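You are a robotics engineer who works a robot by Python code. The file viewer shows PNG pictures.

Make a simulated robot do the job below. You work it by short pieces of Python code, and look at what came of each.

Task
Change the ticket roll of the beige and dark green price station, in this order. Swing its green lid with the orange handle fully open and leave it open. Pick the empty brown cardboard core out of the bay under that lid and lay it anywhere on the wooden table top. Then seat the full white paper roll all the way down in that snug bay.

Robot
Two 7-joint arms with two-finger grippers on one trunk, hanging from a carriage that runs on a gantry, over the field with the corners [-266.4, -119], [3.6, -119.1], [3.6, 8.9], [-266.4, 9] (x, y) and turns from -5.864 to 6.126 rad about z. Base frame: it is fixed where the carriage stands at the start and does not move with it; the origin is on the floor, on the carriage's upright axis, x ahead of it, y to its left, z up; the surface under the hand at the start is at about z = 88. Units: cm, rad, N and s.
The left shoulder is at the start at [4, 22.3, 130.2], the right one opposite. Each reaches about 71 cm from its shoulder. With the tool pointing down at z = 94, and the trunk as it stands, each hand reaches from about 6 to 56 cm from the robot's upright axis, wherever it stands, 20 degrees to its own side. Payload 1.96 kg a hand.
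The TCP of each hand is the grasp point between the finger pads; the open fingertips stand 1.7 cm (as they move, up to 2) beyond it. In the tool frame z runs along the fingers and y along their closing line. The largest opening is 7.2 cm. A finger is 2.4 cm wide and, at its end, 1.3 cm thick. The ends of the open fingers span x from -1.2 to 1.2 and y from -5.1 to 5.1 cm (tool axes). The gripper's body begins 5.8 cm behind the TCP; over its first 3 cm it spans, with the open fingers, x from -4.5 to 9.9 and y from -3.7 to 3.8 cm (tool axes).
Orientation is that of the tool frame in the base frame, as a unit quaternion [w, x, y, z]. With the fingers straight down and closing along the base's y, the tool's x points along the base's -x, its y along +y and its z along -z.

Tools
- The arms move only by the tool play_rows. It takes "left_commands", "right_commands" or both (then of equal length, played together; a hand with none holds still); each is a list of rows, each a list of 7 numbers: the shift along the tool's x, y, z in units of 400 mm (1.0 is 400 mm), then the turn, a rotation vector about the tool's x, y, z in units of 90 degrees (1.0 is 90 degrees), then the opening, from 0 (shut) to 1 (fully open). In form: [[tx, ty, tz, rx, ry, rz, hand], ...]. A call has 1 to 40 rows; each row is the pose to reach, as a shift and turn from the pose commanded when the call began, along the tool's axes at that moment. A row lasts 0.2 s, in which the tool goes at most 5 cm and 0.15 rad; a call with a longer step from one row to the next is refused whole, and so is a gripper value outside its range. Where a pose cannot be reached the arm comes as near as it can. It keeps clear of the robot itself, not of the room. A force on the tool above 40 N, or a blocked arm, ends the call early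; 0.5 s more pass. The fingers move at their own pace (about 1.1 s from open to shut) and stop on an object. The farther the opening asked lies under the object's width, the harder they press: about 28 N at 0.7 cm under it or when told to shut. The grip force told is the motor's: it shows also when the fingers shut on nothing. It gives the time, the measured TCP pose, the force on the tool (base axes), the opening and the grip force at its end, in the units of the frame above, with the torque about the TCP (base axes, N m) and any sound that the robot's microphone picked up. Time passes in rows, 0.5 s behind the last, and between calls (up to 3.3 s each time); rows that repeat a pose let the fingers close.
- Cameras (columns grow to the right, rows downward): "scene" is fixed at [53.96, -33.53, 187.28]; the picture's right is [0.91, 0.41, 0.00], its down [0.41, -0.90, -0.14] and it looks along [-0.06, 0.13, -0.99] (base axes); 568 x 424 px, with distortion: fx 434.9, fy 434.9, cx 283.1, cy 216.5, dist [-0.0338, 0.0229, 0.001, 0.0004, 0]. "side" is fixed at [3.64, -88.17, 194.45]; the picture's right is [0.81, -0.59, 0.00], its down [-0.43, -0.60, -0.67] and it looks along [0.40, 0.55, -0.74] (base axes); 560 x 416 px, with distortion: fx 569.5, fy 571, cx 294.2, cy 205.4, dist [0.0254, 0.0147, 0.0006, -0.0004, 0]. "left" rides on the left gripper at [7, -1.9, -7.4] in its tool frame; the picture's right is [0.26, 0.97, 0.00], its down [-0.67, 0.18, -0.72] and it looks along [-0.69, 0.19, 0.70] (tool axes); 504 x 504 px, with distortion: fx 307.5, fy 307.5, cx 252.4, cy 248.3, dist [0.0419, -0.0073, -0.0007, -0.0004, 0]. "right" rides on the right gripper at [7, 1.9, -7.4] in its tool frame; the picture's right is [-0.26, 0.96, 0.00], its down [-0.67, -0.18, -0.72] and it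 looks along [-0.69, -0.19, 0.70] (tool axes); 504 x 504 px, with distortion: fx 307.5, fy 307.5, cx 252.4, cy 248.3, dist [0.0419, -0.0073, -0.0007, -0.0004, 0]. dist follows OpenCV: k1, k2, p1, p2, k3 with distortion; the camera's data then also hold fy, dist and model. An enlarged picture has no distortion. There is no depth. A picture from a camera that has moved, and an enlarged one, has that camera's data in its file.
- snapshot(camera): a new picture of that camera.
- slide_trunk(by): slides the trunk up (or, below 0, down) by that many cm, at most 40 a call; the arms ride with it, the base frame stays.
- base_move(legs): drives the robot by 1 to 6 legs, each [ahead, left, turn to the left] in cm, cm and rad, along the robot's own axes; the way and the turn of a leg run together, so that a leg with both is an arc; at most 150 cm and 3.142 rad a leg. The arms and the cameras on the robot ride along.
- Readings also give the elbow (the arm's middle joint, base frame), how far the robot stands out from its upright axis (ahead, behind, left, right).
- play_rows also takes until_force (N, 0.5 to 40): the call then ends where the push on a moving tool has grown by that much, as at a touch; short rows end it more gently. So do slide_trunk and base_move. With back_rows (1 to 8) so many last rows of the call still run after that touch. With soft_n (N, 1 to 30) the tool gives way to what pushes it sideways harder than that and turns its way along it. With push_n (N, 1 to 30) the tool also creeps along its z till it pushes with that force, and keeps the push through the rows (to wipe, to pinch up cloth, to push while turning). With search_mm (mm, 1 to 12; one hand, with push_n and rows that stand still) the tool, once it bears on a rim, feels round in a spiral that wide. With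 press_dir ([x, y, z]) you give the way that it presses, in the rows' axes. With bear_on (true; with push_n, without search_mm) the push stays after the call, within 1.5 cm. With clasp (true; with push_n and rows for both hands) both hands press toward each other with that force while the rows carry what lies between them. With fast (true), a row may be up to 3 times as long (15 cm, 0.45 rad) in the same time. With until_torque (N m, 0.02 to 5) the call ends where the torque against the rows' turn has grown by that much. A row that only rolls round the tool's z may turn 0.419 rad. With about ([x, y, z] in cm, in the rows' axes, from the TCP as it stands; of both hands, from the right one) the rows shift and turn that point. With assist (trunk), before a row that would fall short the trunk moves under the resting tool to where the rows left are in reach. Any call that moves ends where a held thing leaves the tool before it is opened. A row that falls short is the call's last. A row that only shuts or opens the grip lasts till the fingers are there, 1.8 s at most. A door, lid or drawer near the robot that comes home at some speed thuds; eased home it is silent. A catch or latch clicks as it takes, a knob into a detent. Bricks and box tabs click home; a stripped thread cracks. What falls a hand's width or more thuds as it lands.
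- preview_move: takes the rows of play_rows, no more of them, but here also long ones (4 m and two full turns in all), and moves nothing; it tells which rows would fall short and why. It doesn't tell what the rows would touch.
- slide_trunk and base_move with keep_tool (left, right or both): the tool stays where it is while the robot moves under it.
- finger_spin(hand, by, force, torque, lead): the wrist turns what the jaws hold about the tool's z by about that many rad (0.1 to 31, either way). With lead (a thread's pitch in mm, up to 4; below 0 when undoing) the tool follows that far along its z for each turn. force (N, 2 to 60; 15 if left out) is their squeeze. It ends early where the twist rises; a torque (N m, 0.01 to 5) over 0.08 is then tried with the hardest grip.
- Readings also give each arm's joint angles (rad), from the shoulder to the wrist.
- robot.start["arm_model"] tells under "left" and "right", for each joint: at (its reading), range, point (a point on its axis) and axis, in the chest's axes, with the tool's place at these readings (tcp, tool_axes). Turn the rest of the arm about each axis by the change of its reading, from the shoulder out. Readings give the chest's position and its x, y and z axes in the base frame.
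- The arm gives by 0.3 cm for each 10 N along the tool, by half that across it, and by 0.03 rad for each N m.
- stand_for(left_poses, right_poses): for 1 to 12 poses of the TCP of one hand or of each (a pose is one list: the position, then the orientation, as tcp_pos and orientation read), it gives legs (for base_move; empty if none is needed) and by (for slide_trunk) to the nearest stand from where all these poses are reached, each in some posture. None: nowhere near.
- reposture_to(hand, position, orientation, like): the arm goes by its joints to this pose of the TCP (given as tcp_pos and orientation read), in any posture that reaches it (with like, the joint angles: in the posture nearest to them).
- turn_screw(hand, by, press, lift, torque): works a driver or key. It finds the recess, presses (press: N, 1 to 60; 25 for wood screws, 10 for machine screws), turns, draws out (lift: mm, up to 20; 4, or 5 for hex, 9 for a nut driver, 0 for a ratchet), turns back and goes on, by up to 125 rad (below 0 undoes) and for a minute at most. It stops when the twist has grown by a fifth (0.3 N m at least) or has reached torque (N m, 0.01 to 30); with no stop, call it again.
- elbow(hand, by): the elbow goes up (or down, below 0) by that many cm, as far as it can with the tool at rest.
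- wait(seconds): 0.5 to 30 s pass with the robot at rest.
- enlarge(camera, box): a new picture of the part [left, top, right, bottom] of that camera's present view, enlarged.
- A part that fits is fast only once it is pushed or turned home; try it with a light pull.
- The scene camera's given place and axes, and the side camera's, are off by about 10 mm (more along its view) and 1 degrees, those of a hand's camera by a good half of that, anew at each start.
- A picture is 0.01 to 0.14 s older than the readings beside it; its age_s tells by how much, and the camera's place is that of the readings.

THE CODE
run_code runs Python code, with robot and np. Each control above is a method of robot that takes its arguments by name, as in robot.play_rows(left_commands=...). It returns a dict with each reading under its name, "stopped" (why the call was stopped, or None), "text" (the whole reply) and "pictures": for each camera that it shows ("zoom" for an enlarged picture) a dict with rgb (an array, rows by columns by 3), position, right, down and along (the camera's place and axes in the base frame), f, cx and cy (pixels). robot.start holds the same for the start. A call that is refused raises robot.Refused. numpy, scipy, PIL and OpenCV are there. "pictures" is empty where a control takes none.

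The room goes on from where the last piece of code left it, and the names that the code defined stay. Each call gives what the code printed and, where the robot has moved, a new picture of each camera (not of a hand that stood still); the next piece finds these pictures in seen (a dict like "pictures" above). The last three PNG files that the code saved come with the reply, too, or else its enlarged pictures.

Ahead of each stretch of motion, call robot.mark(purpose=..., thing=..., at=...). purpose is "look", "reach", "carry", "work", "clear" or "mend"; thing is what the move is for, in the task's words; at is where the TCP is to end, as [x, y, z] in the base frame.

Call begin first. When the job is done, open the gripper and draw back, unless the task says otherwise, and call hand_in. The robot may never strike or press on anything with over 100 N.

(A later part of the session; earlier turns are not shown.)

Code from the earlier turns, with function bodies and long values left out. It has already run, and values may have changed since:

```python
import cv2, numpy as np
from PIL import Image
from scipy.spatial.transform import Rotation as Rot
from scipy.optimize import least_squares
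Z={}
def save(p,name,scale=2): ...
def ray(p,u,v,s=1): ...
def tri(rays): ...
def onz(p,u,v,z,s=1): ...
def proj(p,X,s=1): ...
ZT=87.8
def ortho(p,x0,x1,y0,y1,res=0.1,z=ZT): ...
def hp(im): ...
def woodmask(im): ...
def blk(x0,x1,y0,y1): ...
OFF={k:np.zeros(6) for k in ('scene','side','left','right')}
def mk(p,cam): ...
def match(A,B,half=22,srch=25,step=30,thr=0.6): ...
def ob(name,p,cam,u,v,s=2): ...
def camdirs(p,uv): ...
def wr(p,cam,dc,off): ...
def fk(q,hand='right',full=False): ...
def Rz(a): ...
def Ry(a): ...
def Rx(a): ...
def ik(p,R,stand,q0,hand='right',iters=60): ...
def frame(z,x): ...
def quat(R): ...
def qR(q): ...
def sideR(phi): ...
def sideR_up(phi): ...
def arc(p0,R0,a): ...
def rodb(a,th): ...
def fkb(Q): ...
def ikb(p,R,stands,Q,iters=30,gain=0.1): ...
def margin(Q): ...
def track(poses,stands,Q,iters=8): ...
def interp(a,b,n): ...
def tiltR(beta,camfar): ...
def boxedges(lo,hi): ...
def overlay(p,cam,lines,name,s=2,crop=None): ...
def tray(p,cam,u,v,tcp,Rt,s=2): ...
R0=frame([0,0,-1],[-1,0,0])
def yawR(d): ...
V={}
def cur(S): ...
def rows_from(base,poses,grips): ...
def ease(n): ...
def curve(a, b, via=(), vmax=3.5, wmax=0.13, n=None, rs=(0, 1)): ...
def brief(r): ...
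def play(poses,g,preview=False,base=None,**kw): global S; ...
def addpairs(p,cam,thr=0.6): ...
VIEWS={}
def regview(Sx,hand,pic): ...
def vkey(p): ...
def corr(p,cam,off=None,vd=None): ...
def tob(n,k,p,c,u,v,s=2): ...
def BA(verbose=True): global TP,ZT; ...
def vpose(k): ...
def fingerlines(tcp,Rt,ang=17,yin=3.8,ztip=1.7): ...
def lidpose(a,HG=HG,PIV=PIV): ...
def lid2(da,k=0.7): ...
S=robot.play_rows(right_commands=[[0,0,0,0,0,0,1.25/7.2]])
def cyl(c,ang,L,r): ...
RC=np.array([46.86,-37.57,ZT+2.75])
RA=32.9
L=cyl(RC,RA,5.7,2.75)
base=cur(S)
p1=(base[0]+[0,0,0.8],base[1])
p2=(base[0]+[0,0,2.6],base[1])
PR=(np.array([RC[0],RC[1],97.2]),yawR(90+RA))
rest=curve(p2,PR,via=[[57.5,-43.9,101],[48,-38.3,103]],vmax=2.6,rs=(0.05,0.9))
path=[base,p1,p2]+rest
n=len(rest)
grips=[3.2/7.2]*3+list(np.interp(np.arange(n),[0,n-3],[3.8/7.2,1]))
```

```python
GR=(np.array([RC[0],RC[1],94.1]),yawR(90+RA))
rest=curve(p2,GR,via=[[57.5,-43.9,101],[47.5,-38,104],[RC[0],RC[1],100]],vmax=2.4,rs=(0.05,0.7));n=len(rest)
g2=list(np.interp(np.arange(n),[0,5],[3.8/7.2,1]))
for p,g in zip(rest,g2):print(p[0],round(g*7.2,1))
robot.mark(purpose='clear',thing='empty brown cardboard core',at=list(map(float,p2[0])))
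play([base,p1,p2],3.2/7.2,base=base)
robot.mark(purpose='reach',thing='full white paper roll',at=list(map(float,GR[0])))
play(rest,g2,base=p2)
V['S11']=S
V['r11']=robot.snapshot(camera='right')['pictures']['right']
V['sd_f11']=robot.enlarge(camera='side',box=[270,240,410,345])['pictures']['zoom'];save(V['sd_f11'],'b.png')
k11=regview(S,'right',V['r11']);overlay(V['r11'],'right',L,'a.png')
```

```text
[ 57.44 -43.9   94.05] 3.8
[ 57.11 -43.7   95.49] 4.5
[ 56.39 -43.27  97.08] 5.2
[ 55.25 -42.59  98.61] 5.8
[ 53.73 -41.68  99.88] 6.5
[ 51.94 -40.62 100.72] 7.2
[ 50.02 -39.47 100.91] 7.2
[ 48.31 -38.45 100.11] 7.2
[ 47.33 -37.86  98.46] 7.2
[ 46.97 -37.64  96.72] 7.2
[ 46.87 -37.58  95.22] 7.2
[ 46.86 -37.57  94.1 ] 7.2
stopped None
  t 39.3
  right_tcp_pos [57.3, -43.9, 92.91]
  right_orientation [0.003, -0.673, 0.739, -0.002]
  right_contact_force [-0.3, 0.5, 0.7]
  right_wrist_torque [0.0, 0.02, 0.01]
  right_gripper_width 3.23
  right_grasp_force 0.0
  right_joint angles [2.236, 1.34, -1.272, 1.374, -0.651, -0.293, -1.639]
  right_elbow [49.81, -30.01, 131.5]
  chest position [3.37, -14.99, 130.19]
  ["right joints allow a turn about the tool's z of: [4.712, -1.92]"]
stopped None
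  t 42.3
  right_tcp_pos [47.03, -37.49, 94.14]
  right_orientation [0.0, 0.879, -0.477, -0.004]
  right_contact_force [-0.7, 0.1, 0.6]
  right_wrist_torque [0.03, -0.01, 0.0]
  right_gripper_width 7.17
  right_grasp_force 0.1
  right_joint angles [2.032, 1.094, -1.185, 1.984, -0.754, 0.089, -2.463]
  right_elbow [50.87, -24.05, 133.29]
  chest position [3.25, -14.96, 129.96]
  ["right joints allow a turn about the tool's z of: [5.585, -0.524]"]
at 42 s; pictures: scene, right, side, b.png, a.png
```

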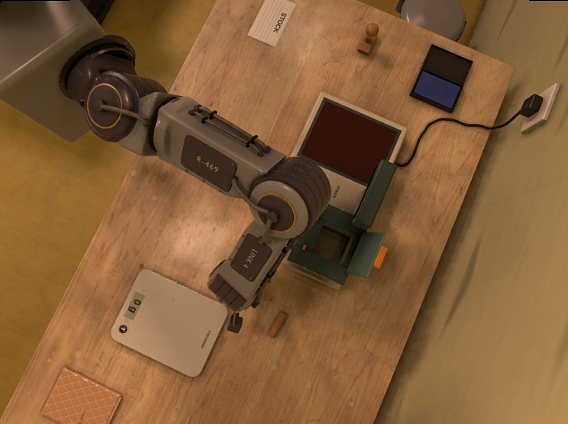

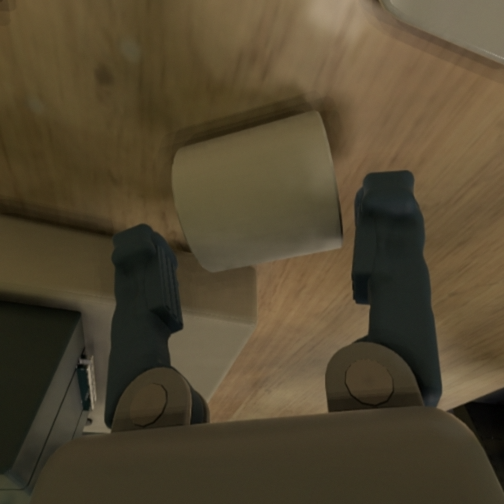

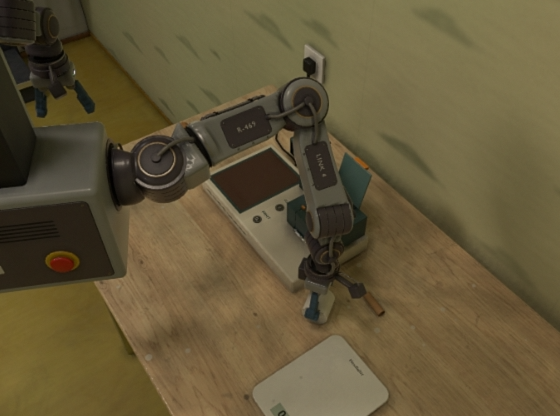

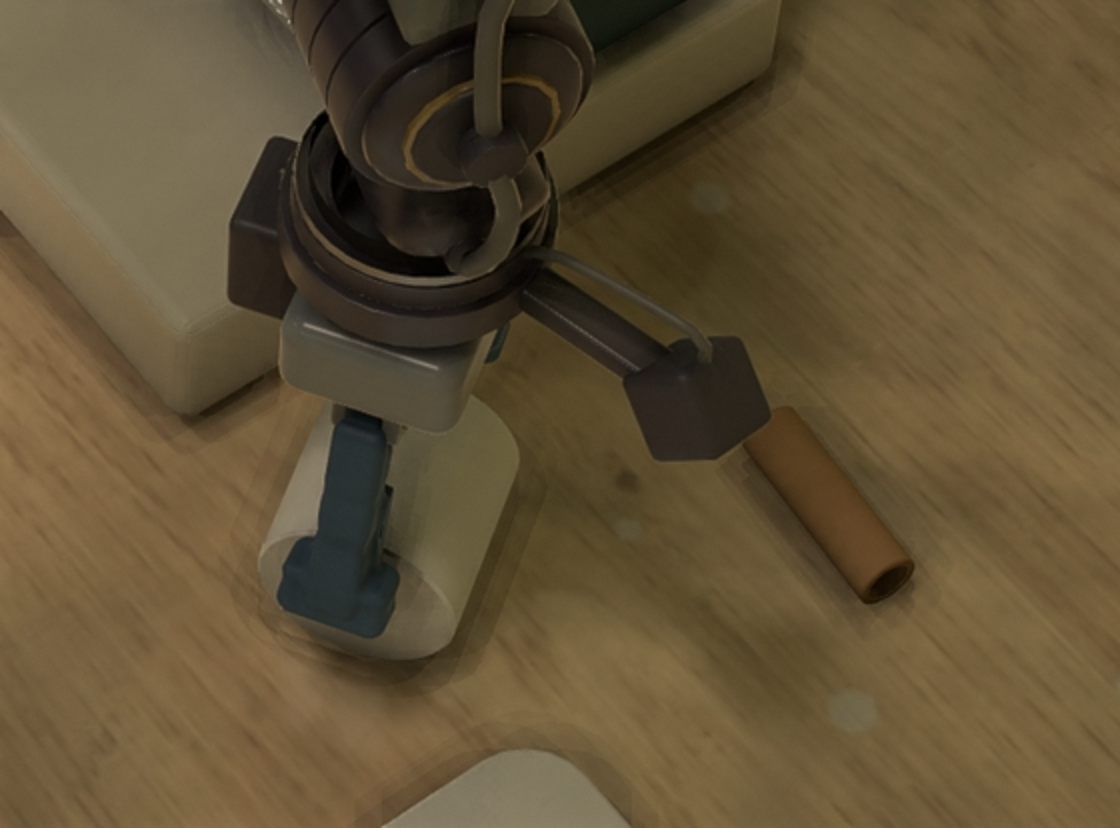

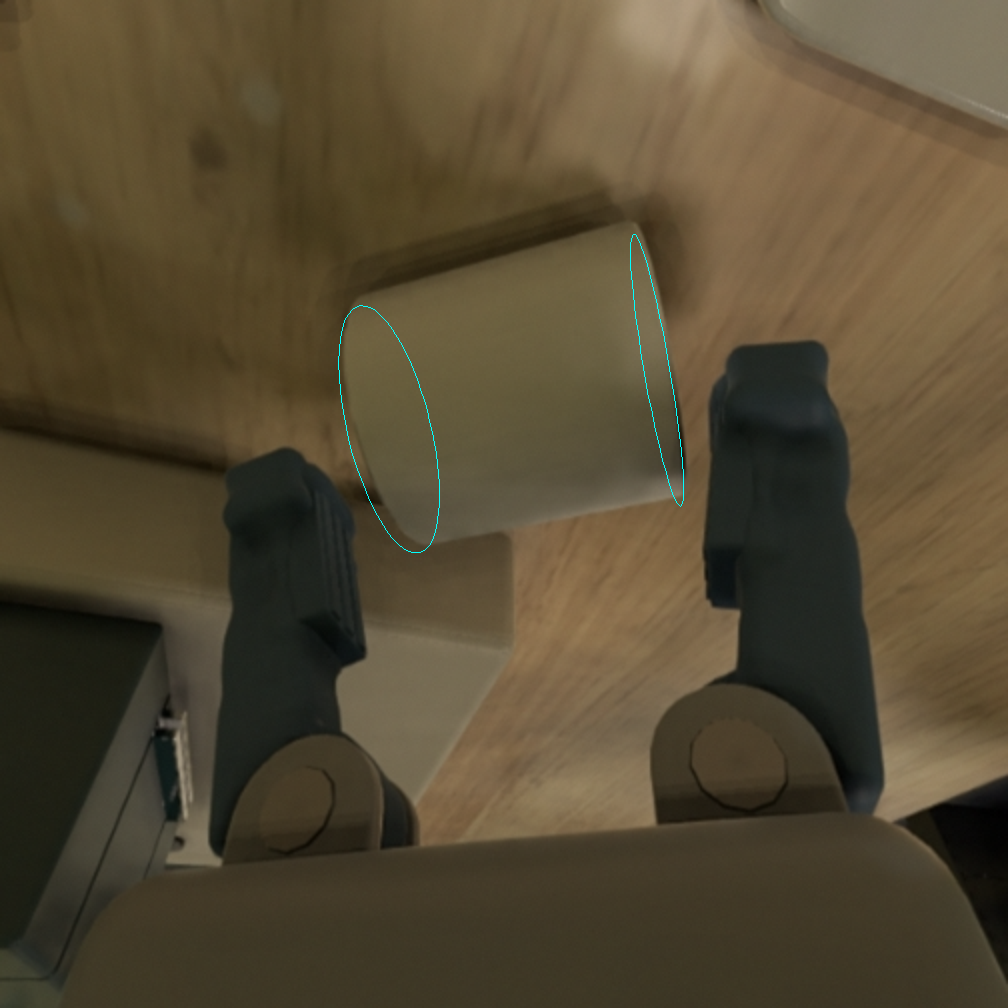

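```python
for nm,a,b,c in [('knot',(438,328),(932,365),(208,151)),('spot1',(402,349),(935,439),(262,100)),('spot2',(526,309),(974,219),(71,211))]:
    ob(nm,Z['sc_roll'],'scene',*a,1);ob(nm,Z['sd_roll'],'side',*b);ob(nm,V['r11'],'right',*c)
k10=regview(V['S10'],'right',V['r10'])
addpairs(V['r11'],'right',0.5);addpairs(V['r10'],'right',0.5)
XX=BA(False)
print(ZT,[ (k,XX[k]) for k in ('knot','spot1','spot2')]);print(VIEWS[k11]['d'],VIEWS[k10]['d'],OFF['right'])
tc,Rt=vpose(k11);print(tc,np.degrees(Rot.from_matrix(Rt@R0.T).as_rotvec()))
cs=[onz(corr(Z['sc_roll'],'scene'),*uv,ZT+2.75) for uv in [(191,146),(343,122),(368,272),(212,294)]]
RC2=np.mean(cs,0);print(RC2,Rt.T@(RC2-tc))
V['r11z']=robot.enlarge(camera='right',box=[140,80,380,320])['pictures']['zoom']
overlay(V['r11z'],'right',cyl(RC2,RA,5.7,2.75),'a.png')
```

```text
right 4 [-0.3  -0.43 -0.02] [0.01 0.08 0.  ]
right 0 None None
88.14688428627989 [('knot', (array([ 54.03, -39.28,  88.12]), array([0.02, 0.03, 0.04]))), ('spot1', (array([ 53.09, -40.53,  88.07]), array([0.03, 0.02, 0.02]))), ('spot2', (array([ 56.72, -37.24,  88.19]), array([0.02, 0.01, 0.01])))]
[ 0.05  0.1   0.07  0.   -0.    0.  ] [-0. -0. -0. -0.  0. -0.] [-0.2  -0.41 -0.68  0.    0.   -0.  ]
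[ 47.08 -37.39  94.21] [  0.59  -0.06 123.1 ]
[ 46.87 -37.62  90.9 ] [0.11 0.29 3.31]
at 42 s; pictures: a.png
```

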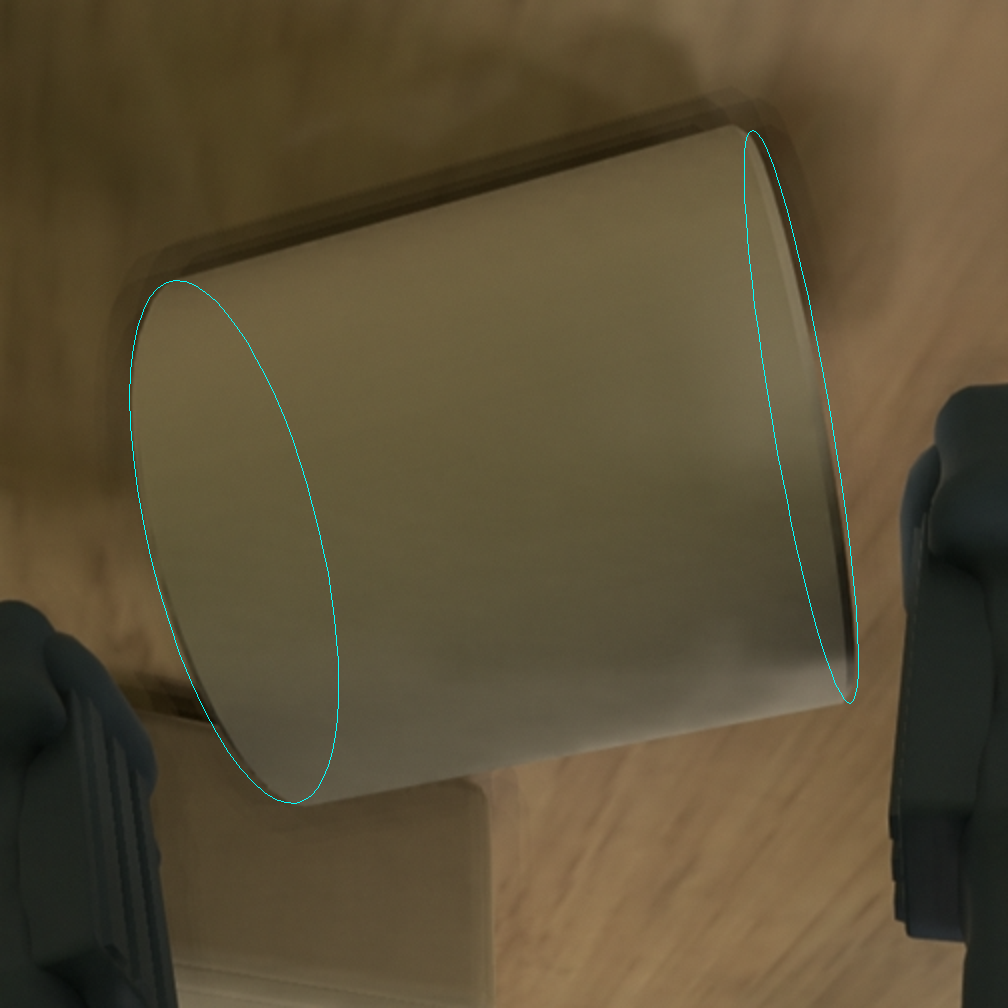

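```python
sh=[0.1/40,0.25/40,0.03/40,0,0,0]
S=robot.play_rows(right_commands=[sh+[6.6/7.2],sh+[5.05/7.2]]);brief(S)
V['S12']=S
V['r12z']=robot.enlarge(camera='right',box=[100,70,420,390])['pictures']['zoom'];save(V['r12z'],'a.png')
V['sd_f12']=robot.enlarge(camera='side',box=[275,265,369,335])['pictures']['zoom'];save(V['sd_f12'],'b.png')
```

```text
stopped None
  t 43.6
  right_tcp_pos [46.78, -37.9, 93.93]
  right_orientation [0.001, 0.879, -0.477, 0.0]
  right_contact_force [-0.3, -0.4, 0.8]
  right_wrist_torque [-0.01, 0.01, 0.0]
  right_gripper_width 5.74
  right_grasp_force 21.6
  right_joint angles [2.028, 1.1, -1.189, 1.993, -0.756, 0.101, -2.471]
  right_elbow [50.9, -24.21, 133.01]
  chest position [3.25, -14.96, 129.96]
  ["right joints allow a turn about the tool's z of: [5.585, -0.524]"]
at 44 s; pictures: scene, right, side, a.png, b.png
```

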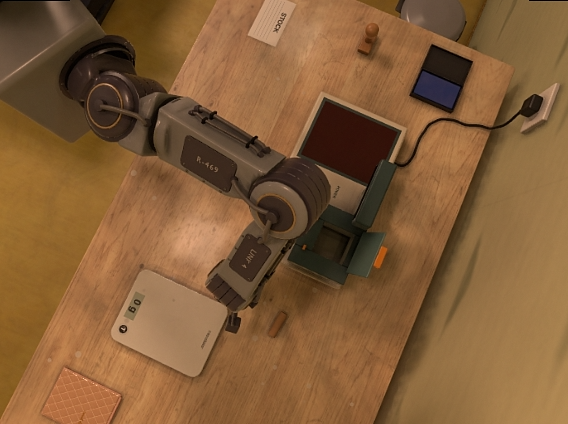

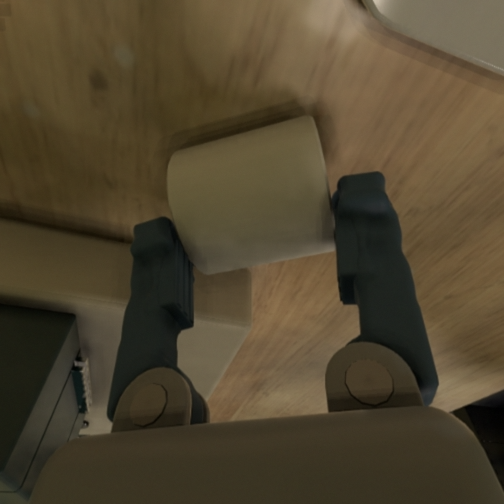

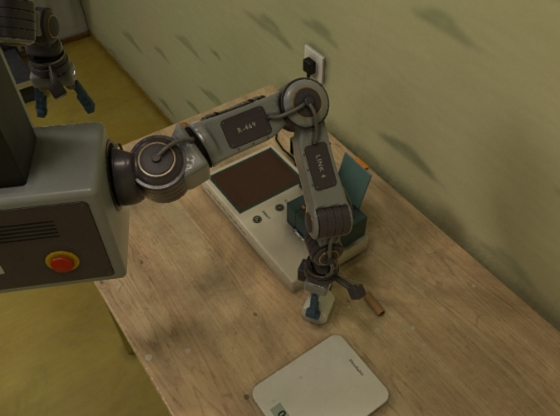

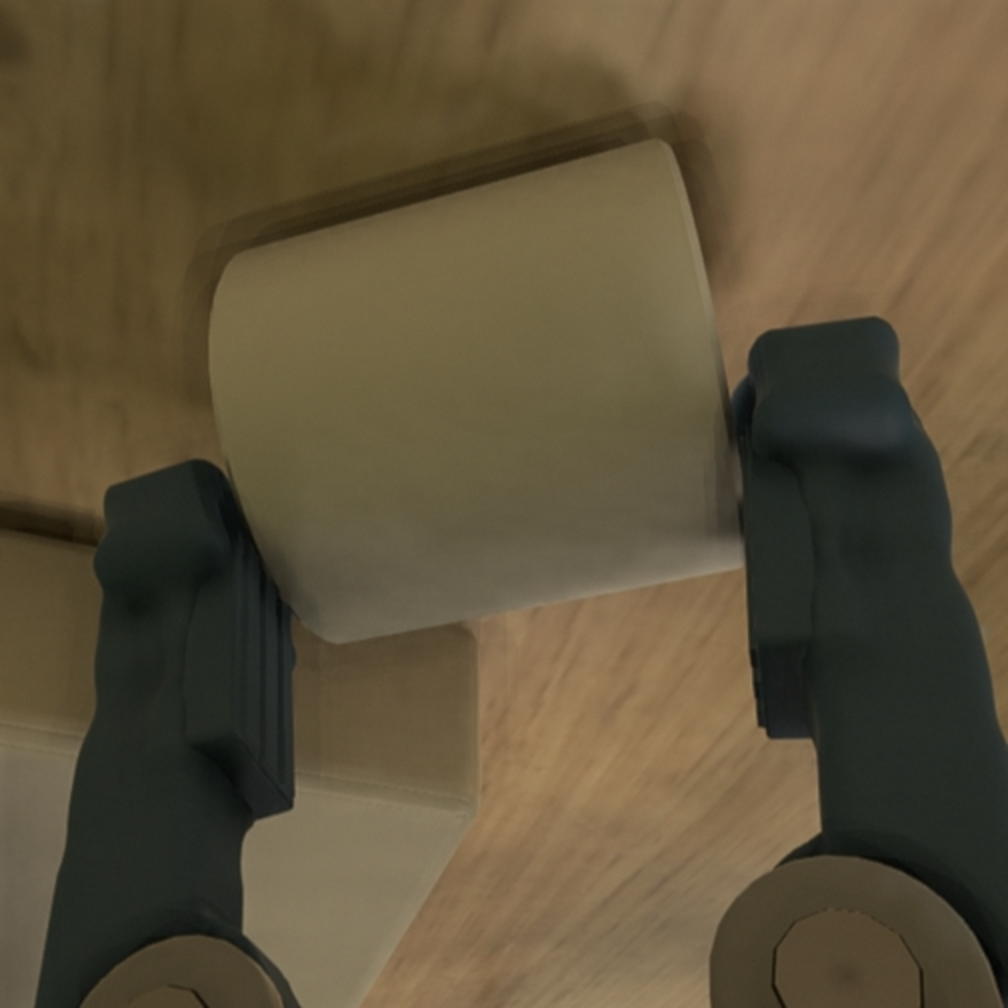

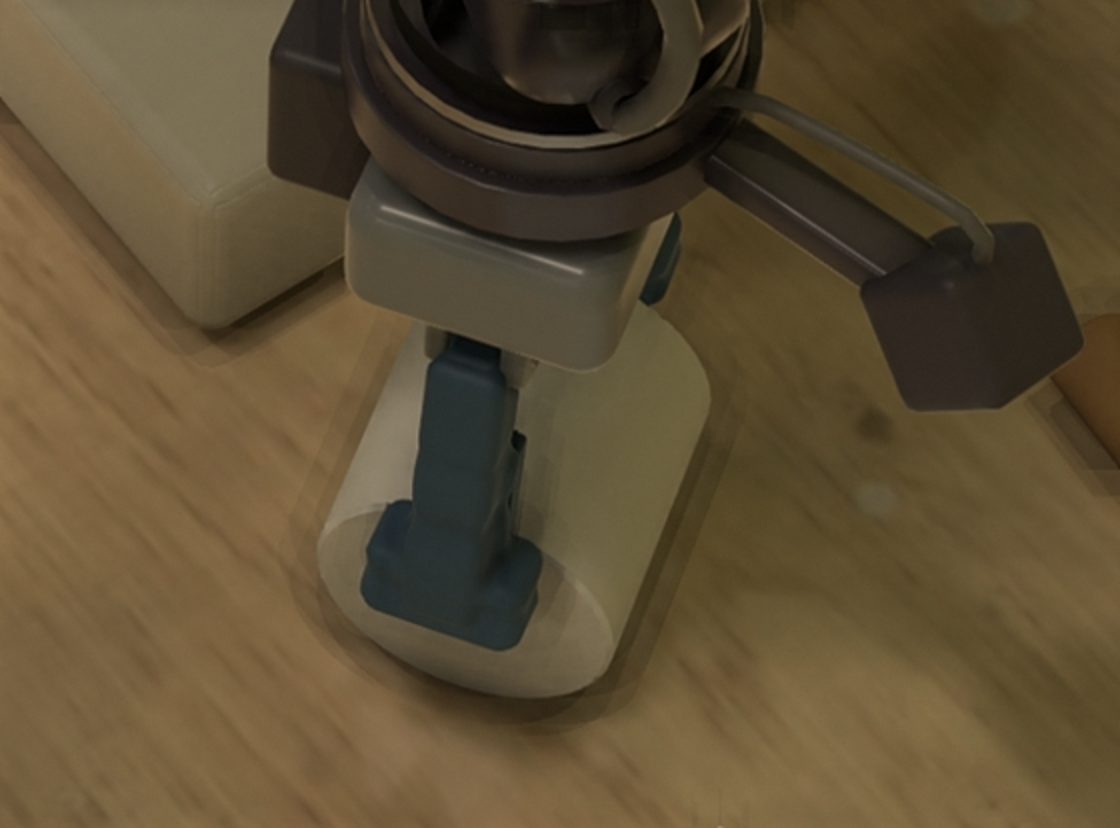

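```python
GRIP=5.05/7.2
base=(np.array([46.85,-37.68,94.1]),yawR(123))
robot.mark(purpose='carry',thing='full white paper roll',at=[60.65,-22.97,101.5])
path=[(base[0]+[0,0,z],base[1]) for z in (0.5,1.3,2.2,3.0)]
play(path,GRIP,base=base);last=path[-1]
V['S13']=S
V['r13z']=robot.enlarge(camera='right',box=[100,70,420,390])['pictures']['zoom']
a=V['r12z']['rgb'];b=V['r13z']['rgb']
Image.fromarray(np.hstack([a,b,((a.astype(int)+b)//2).astype(np.uint8)])).save('a.png')
```

```text
stopped None
  t 44.9
  right_tcp_pos [46.76, -37.83, 96.99]
  right_orientation [0.001, 0.879, -0.477, 0.0]
  right_contact_force [0.2, 0.1, -1.3]
  right_wrist_torque [-0.01, 0.0, 0.01]
  right_gripper_width 5.68
  right_grasp_force 22.2
  right_joint angles [2.039, 1.018, -1.311, 2.063, -0.869, 0.073, -2.487]
  right_elbow [50.92, -22.41, 134.4]
  chest position [3.25, -14.96, 129.96]
  ["right joints allow a turn about the tool's z of: [5.585, -0.524]"]
at 45 s; pictures: scene, right, side, a.png
```

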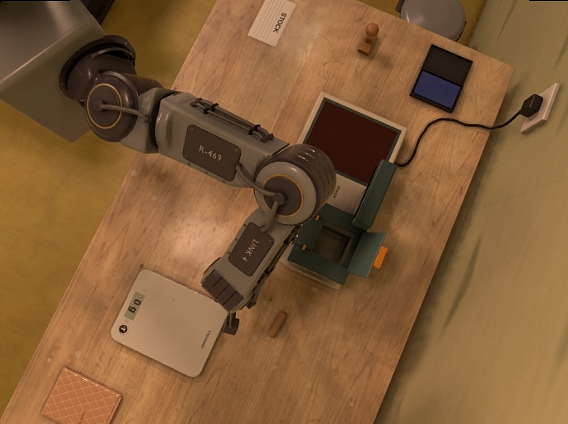

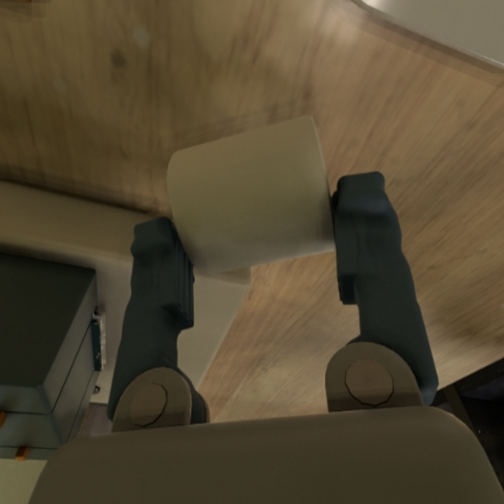

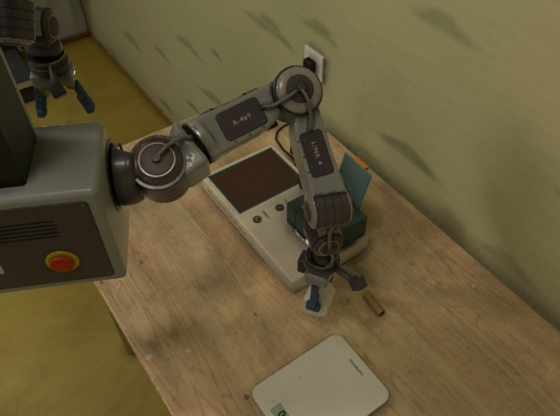

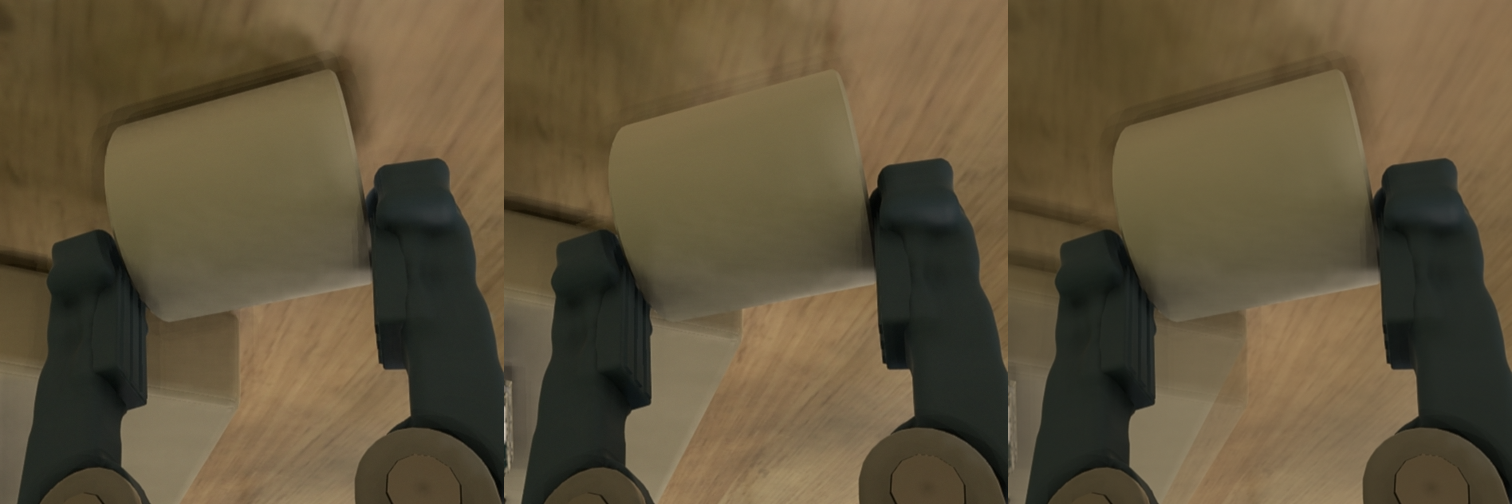

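```python
PI=(np.array([60.7,-22.97,106.6]),yawR(90))
path=curve(last,PI,via=[[46.85,-37.68,110],[51,-33,112],[60.7,-22.97,112.5]],vmax=2.4,rs=(0.15,0.85))
# clearance of the roll over housing and tabs
for p in path:print(p[0],(p[0][2]-6.1).round(1))
pv=robot.preview_move(right_commands=rows_from(last,path,[GRIP]*len(path)))['text'];print(pv)
if pv.startswith('every row'):
    play(path,GRIP,base=last)
    V['S14']=S
    V['r14']=robot.snapshot(camera='right')['pictures']['right']
    V['r14z']=robot.enlarge(camera='right',box=[60,20,440,400])['pictures']['zoom'];save(V['r14z'],'a.png')
    V['sd_f14']=robot.enlarge(camera='side',box=[280,155,390,245])['pictures']['zoom'];save(V['sd_f14'],'b.png')
```

```text
[ 46.86 -37.67  98.16] 92.1
[ 46.91 -37.61  99.51] 93.4
[ 47.04 -37.47 101.09] 95.0
[ 47.29 -37.19 102.85] 96.7
[ 47.74 -36.7  104.7 ] 98.6
[ 48.46 -35.91 106.51] 100.4
[ 49.49 -34.8  108.09] 102.0
[ 50.77 -33.42 109.32] 103.2
[ 52.22 -31.88 110.15] 104.1
[ 53.73 -30.28 110.63] 104.5
[ 55.23 -28.69 110.8 ] 104.7
[ 56.68 -27.17 110.69] 104.6
[ 58.01 -25.77 110.33] 104.2
[ 59.17 -24.56 109.69] 103.6
[ 60.07 -23.62 108.76] 102.7
[ 60.57 -23.1  107.64] 101.5
[ 60.7  -22.97 106.6 ] 100.5
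every row is in reach
stopped None
  t 48.9
  right_tcp_pos [60.57, -23.27, 106.52]
  right_orientation [-0.001, 0.708, -0.706, 0.0]
  right_contact_force [-0.4, 0.6, -0.9]
  right_wrist_torque [0.03, -0.01, -0.02]
  right_gripper_width 5.68
  right_grasp_force 21.9
  right_joint angles [2.082, 0.473, -1.312, 1.801, -0.981, -0.328, -1.21]
  right_elbow [46.53, -10.33, 139.97]
  chest position [3.25, -14.96, 129.97]
  ["right joints allow a turn about the tool's z of: [4.712, -1.92]"]
at 49 s; pictures: scene, right, side, a.png, b.png
```

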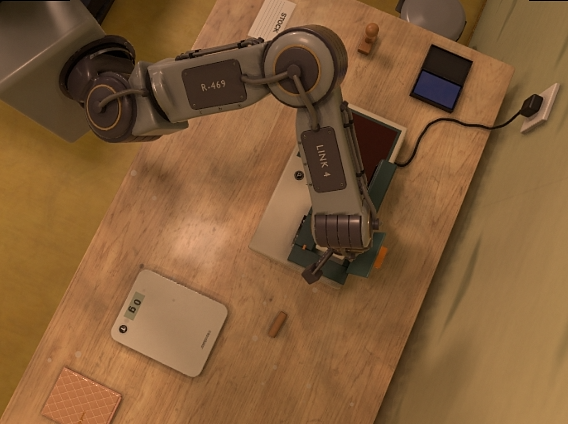

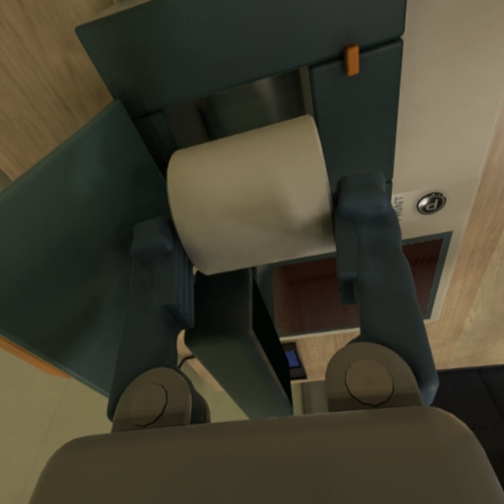

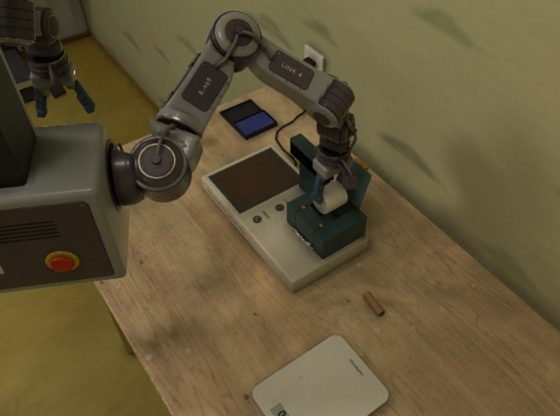

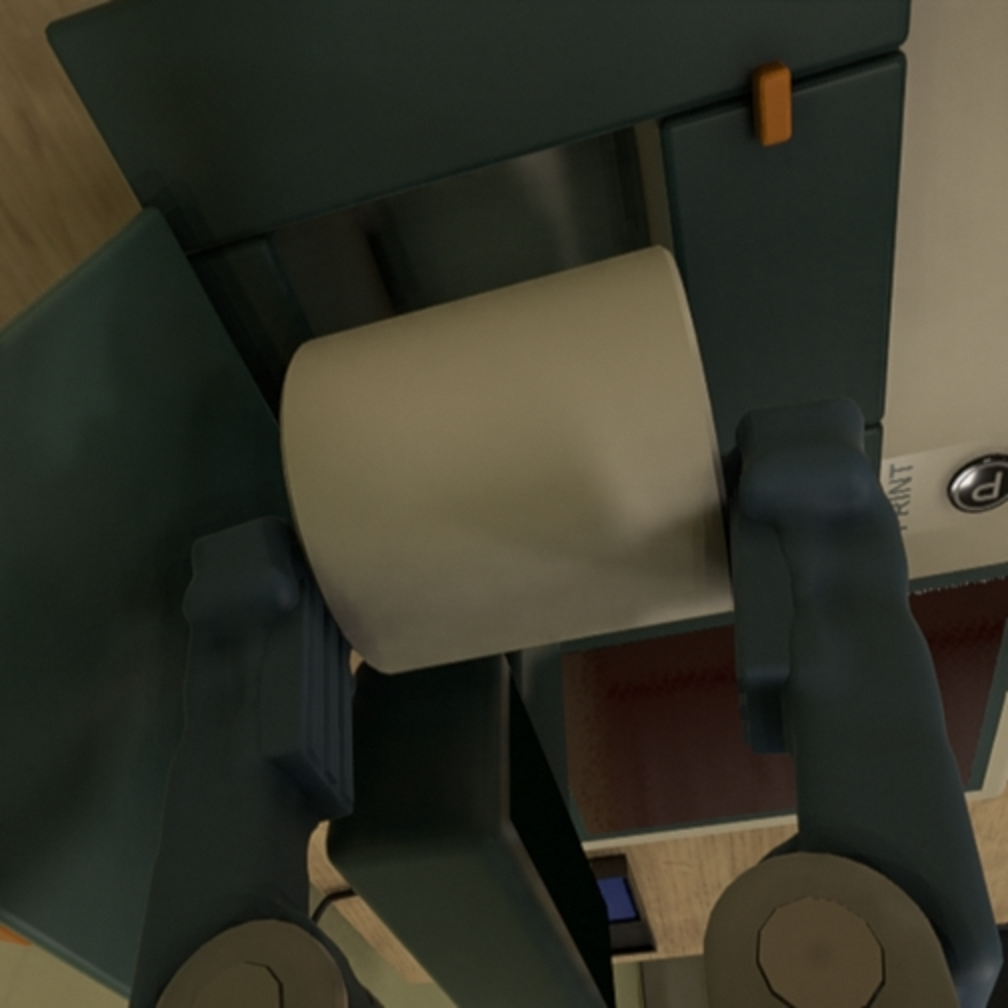

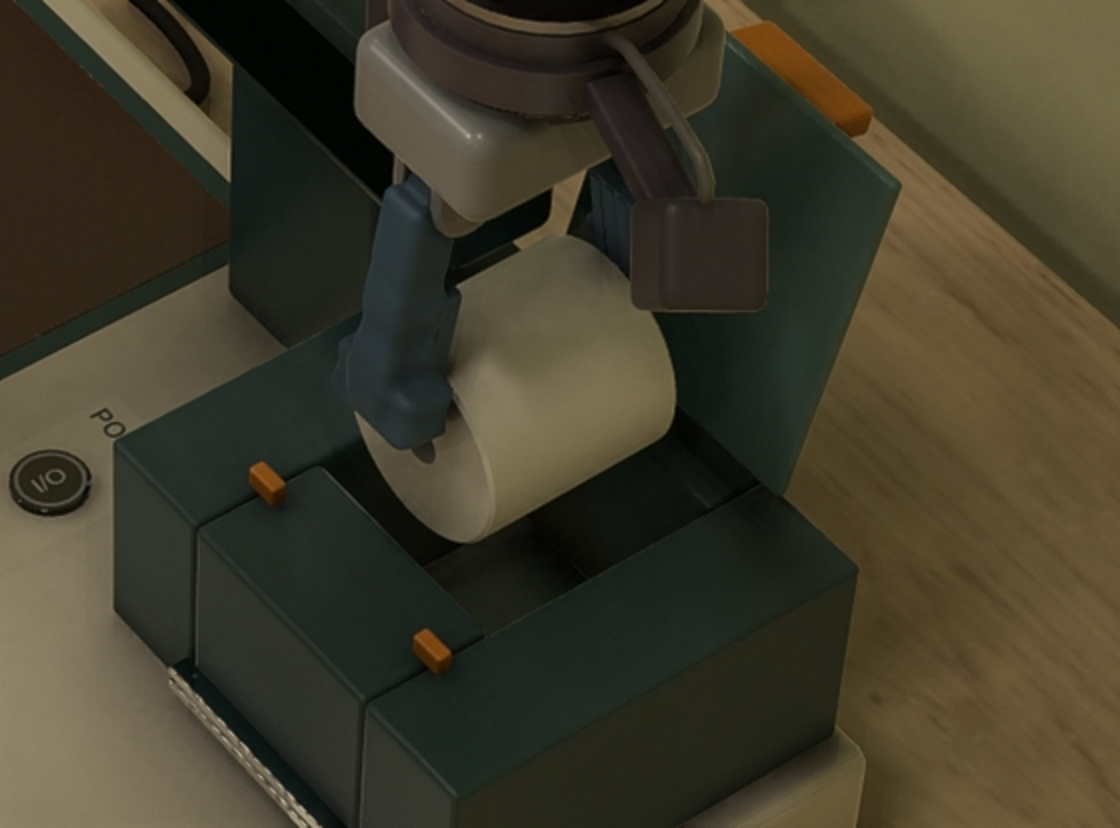

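```python
k14=regview(V['S14'],'right',V['r14z'])
ob('bayFR',V['r14z'],'right',660,119);ob('bayBR',V['r14z'],'right',273,234);ob('smFR',V['r14z'],'right',906,49);ob('smFL',V['r14z'],'right',882,426);ob('tabR',V['r14z'],'right',774,108);ob('print',V['r14z'],'right',986,485)
XX=BA(False)
for k in ('bayFR','bayFL','bayBR','bayBL','smFR','smFL','print','l6BR'):print(k,XX[k][0],XX[k][1][-1].round(2))
tc,Rt=vpose(k14);print(tc,np.degrees(Rot.from_matrix(Rt@R0.T).as_rotvec()),VIEWS[k14]['d'])
# fit the roll to outline points of both pictures
E1=[(664,247),(687,300),(710,400),(303,345),(283,400),(287,480),(310,570),(350,645),(388,673),(480,296),(560,640),(720,613)]
E2=[(357,420),(385,480),(425,525),(468,543),(580,489),(660,445),(677,400),(660,320),(565,235),(500,266)]
from scipy.spatial import ConvexHull
def outline_res(x):
    C=np.vstack(cyl(x[:3],x[3],5.7,2.75));r=[]
    for p,c,E,w in ((V['r14z'],'right',E1,1/4),(V['sd_f14'],'side',E2,1/2.5)):
        uv=proj(corr(p,c),C,2);h=ConvexHull(uv);r.append(w*(np.array(E)@h.equations[:,:2].T+h.equations[:,2]).max(1))
    return np.concatenate(r)
s=least_squares(outline_res,np.r_[tc+[0,0,-3.3],0.],diff_step=1e-4,x_scale=[1,1,1,10]);print(s.x,s.fun,Rt.T@(s.x[:3]-tc));RH=s.x
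B=boxedges([57.38,-26.32,93.2],[64.32,-19.62,99.4])
overlay(V['r14z'],'right',cyl(RH[:3],RH[3],5.7,2.75)+B,'a.png');overlay(V['sd_f14'],'side',cyl(RH[:3],RH[3],5.7,2.75)+B,'b.png')
```

```text
bayFR [ 57.43 -26.32  99.35] 0.04
bayFL [ 57.42 -19.66  99.32] 0.0
bayBR [ 64.35 -26.3   99.34] 0.09
bayBL [ 64.3  -19.67  99.55] 0.02
smFR [ 53.75 -26.37  99.4 ] 0.03
smFL [ 53.72 -19.6   99.5 ] 0.06
print [ 48.33 -11.61  93.3 ] 0.01
l6BR [ 65.51 -27.45 100.34] 0.04
[ 60.61 -23.28 106.6 ] [-0.04 -0.13 90.2 ] [ 0.04 -0.01  0.08 -0.   -0.    0.  ]
[ 60.59 -22.99 103.2    0.11] [ 0.21 -0.83 -0.39 -0.59 -0.46 -0.2   0.02  0.05  1.66 -0.11  1.05  1.39  0.27  0.43 -0.06  0.24  2.26  2.23 -0.72  0.56 -0.09 -0.06] [-0.28  0.03  3.4 ]
at 49 s; pictures: a.png, b.png
```

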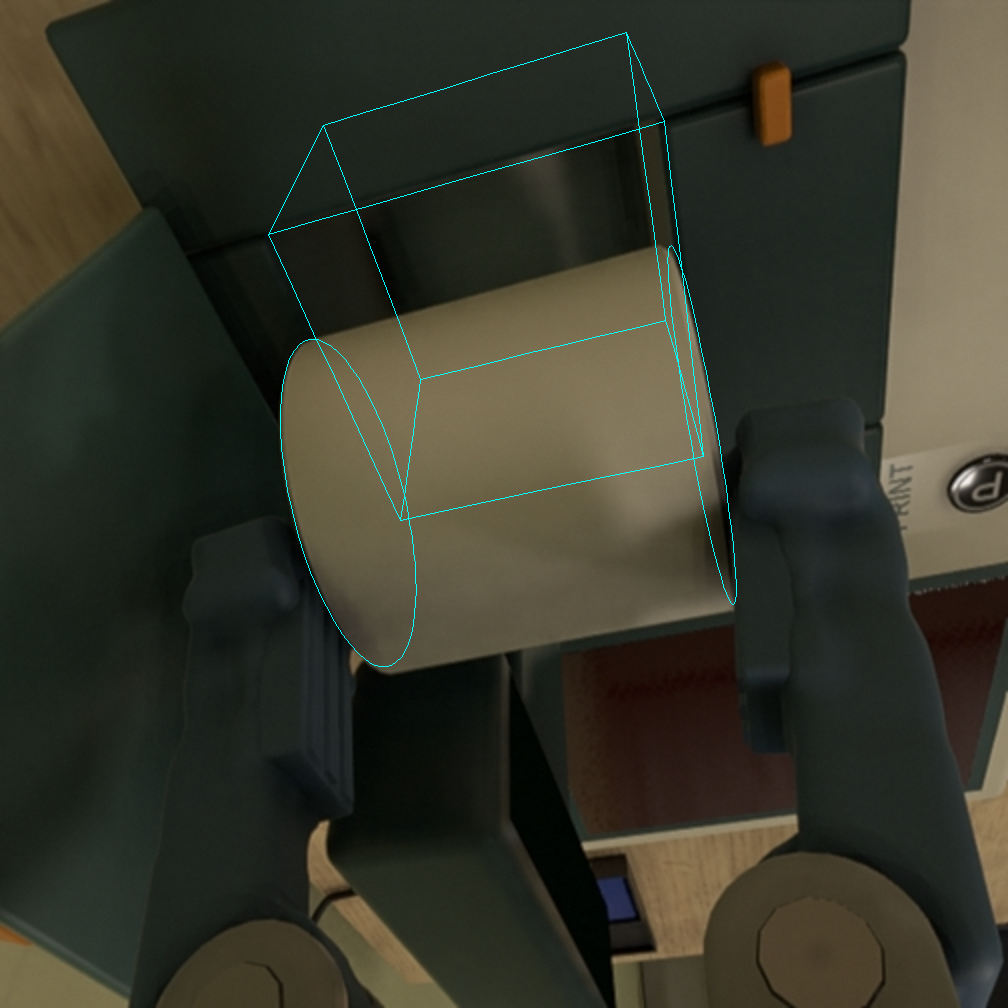

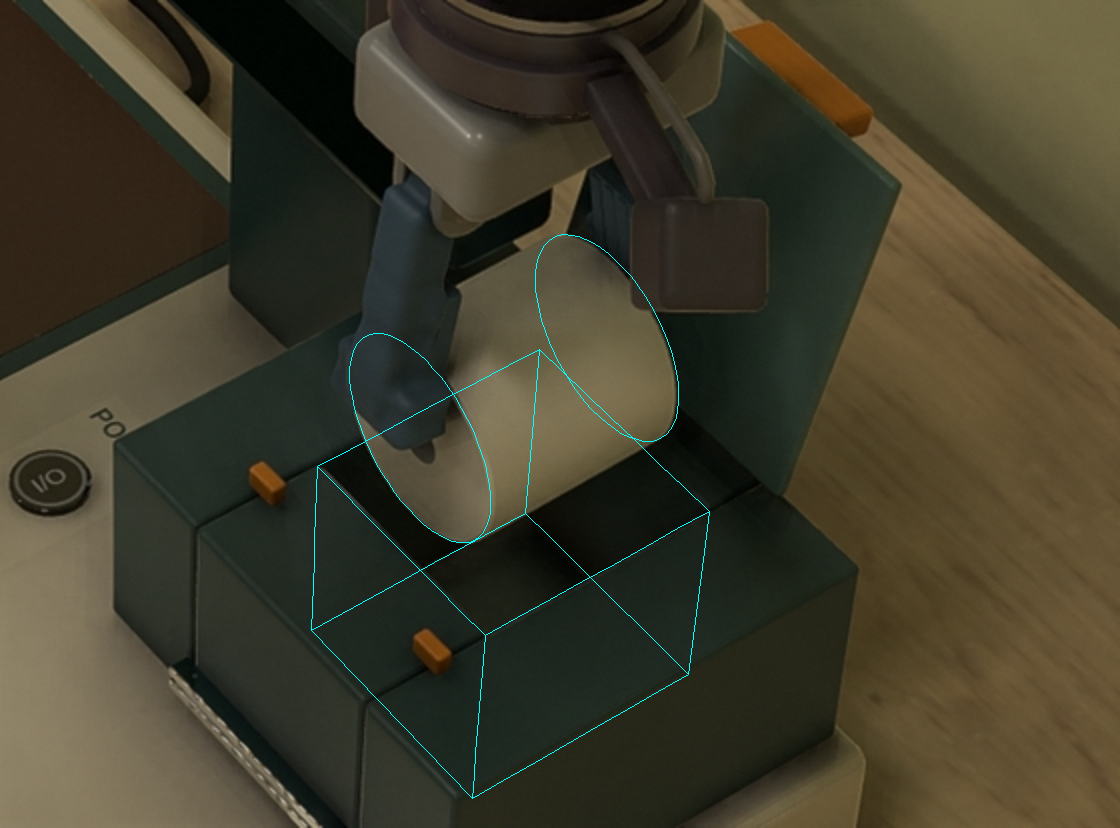

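```python
base=vpose(k14)
tx,ty=60.68,-23.2
path=[(np.array([tx,ty,z]),yawR(90)) for z in (105.8,104.9,104.0,103.2,102.5,102.0,101.7,101.55)]
robot.mark(purpose='carry',thing='full white paper roll',at=[tx,ty,101.55])
play(path,GRIP,base=base,until_force=3.5);last=path[-1]
V['S15']=S
V['r15z']=robot.enlarge(camera='right',box=[60,20,440,400])['pictures']['zoom'];save(V['r15z'],'a.png')
V['sd_f15']=robot.enlarge(camera='side',box=[280,165,390,255])['pictures']['zoom'];save(V['sd_f15'],'b.png')
```

```text
stopped None
  t 51.5
  right_tcp_pos [60.58, -23.18, 101.52]
  right_orientation [0.0, -0.705, 0.709, 0.0]
  right_contact_force [-0.3, -0.1, -0.8]
  right_wrist_torque [0.01, 0.01, 0.01]
  right_gripper_width 5.68
  right_grasp_force 21.4
  right_joint angles [1.97, 0.55, -1.164, 1.742, -0.908, -0.236, -1.187]
  right_elbow [47.86, -10.92, 137.15]
  chest position [3.24, -14.96, 129.96]
  ["right joints allow a turn about the tool's z of: [4.712, -1.92]"]
at 52 s; pictures: scene, right, side, a.png, b.png
```

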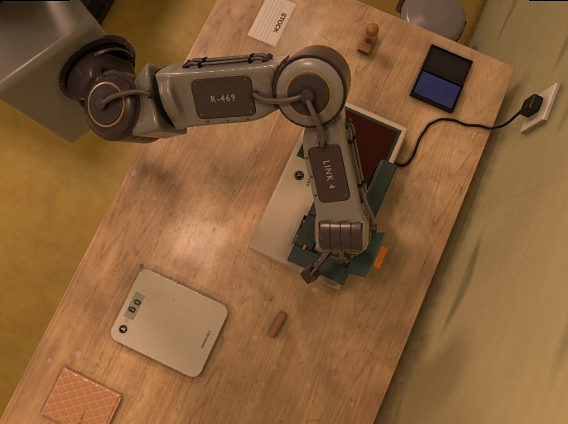

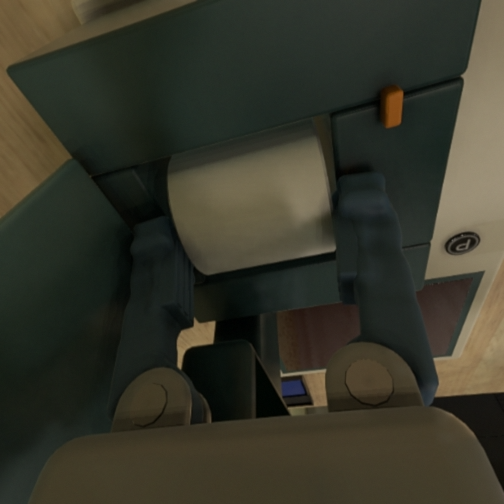

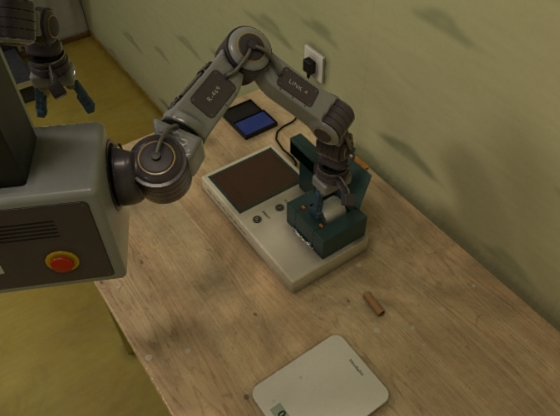

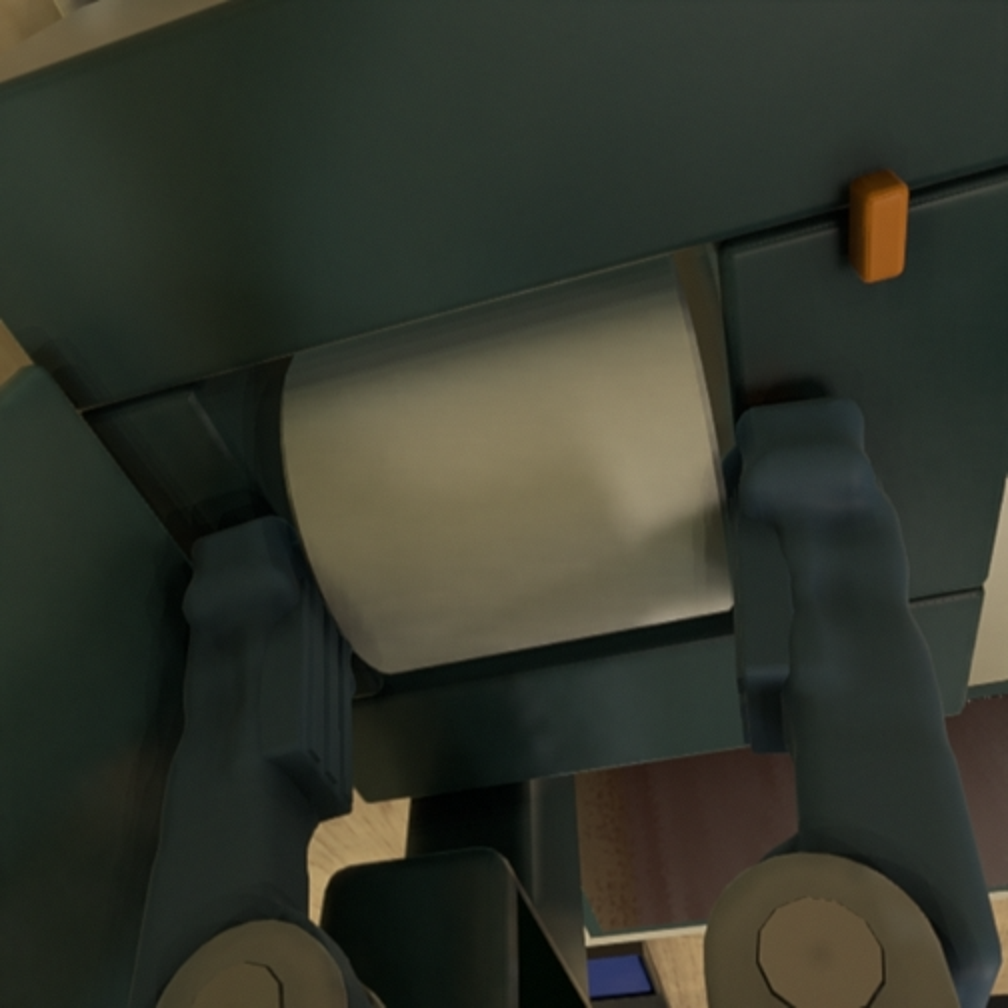

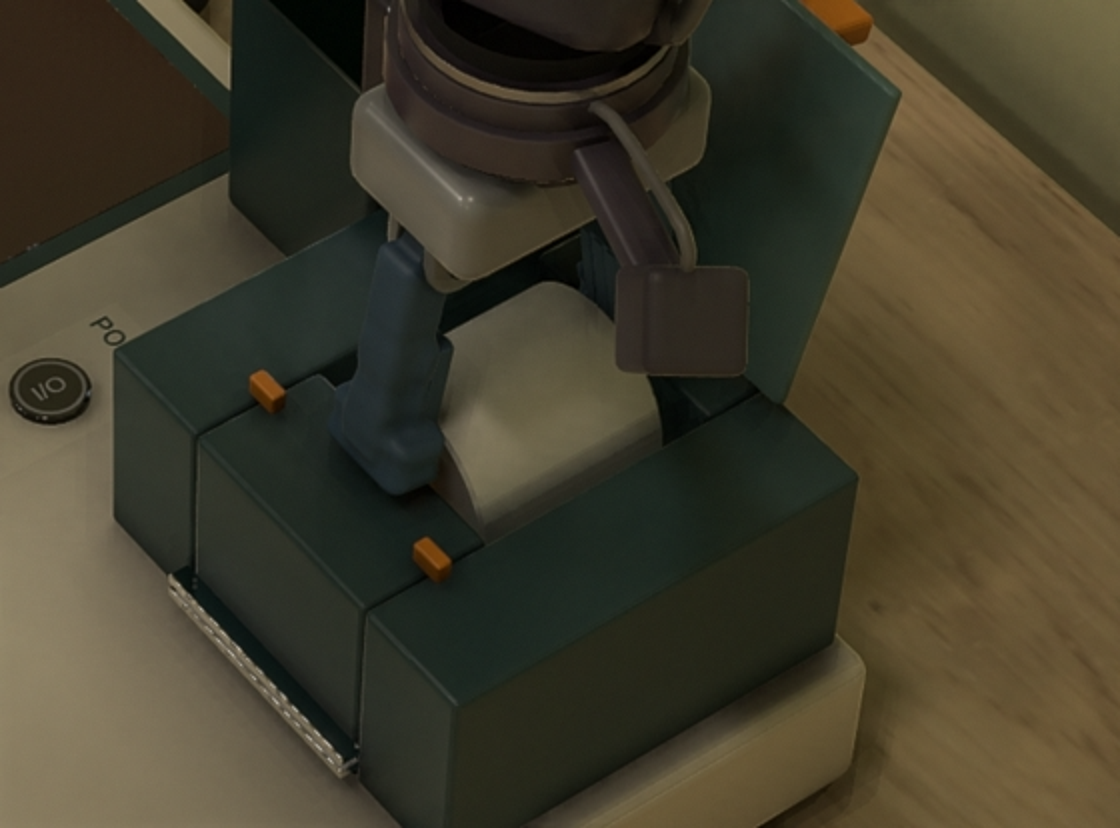

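```python
robot.mark(purpose='carry',thing='full white paper roll',at=[tx,ty,101.55])
S=robot.play_rows(right_commands=[[0,0,0,0,0,0,w/7.2] for w in (5.45,5.82,6.2)]);brief(S)
V['S16']=S
V['r16z']=robot.enlarge(camera='right',box=[60,20,440,400])['pictures']['zoom'];save(V['r16z'],'a.png')
V['sd_f16']=robot.enlarge(camera='side',box=[280,165,390,255])['pictures']['zoom'];save(V['sd_f16'],'b.png')
```

```text
stopped None
  t 52.8
  right_tcp_pos [60.59, -23.15, 101.47]
  right_orientation [0.0, -0.705, 0.709, 0.0]
  right_contact_force [-0.4, 0.0, -0.8]
  right_wrist_torque [-0.01, 0.03, -0.02]
  right_gripper_width 6.17
  right_grasp_force 0.1
  right_joint angles [1.969, 0.552, -1.162, 1.738, -0.908, -0.237, -1.185]
  right_elbow [48.01, -10.75, 136.94]
  chest position [3.25, -14.96, 129.96]
  ["right joints allow a turn about the tool's z of: [4.712, -1.92]"]
at 53 s; pictures: scene, right, side, a.png, b.png
```

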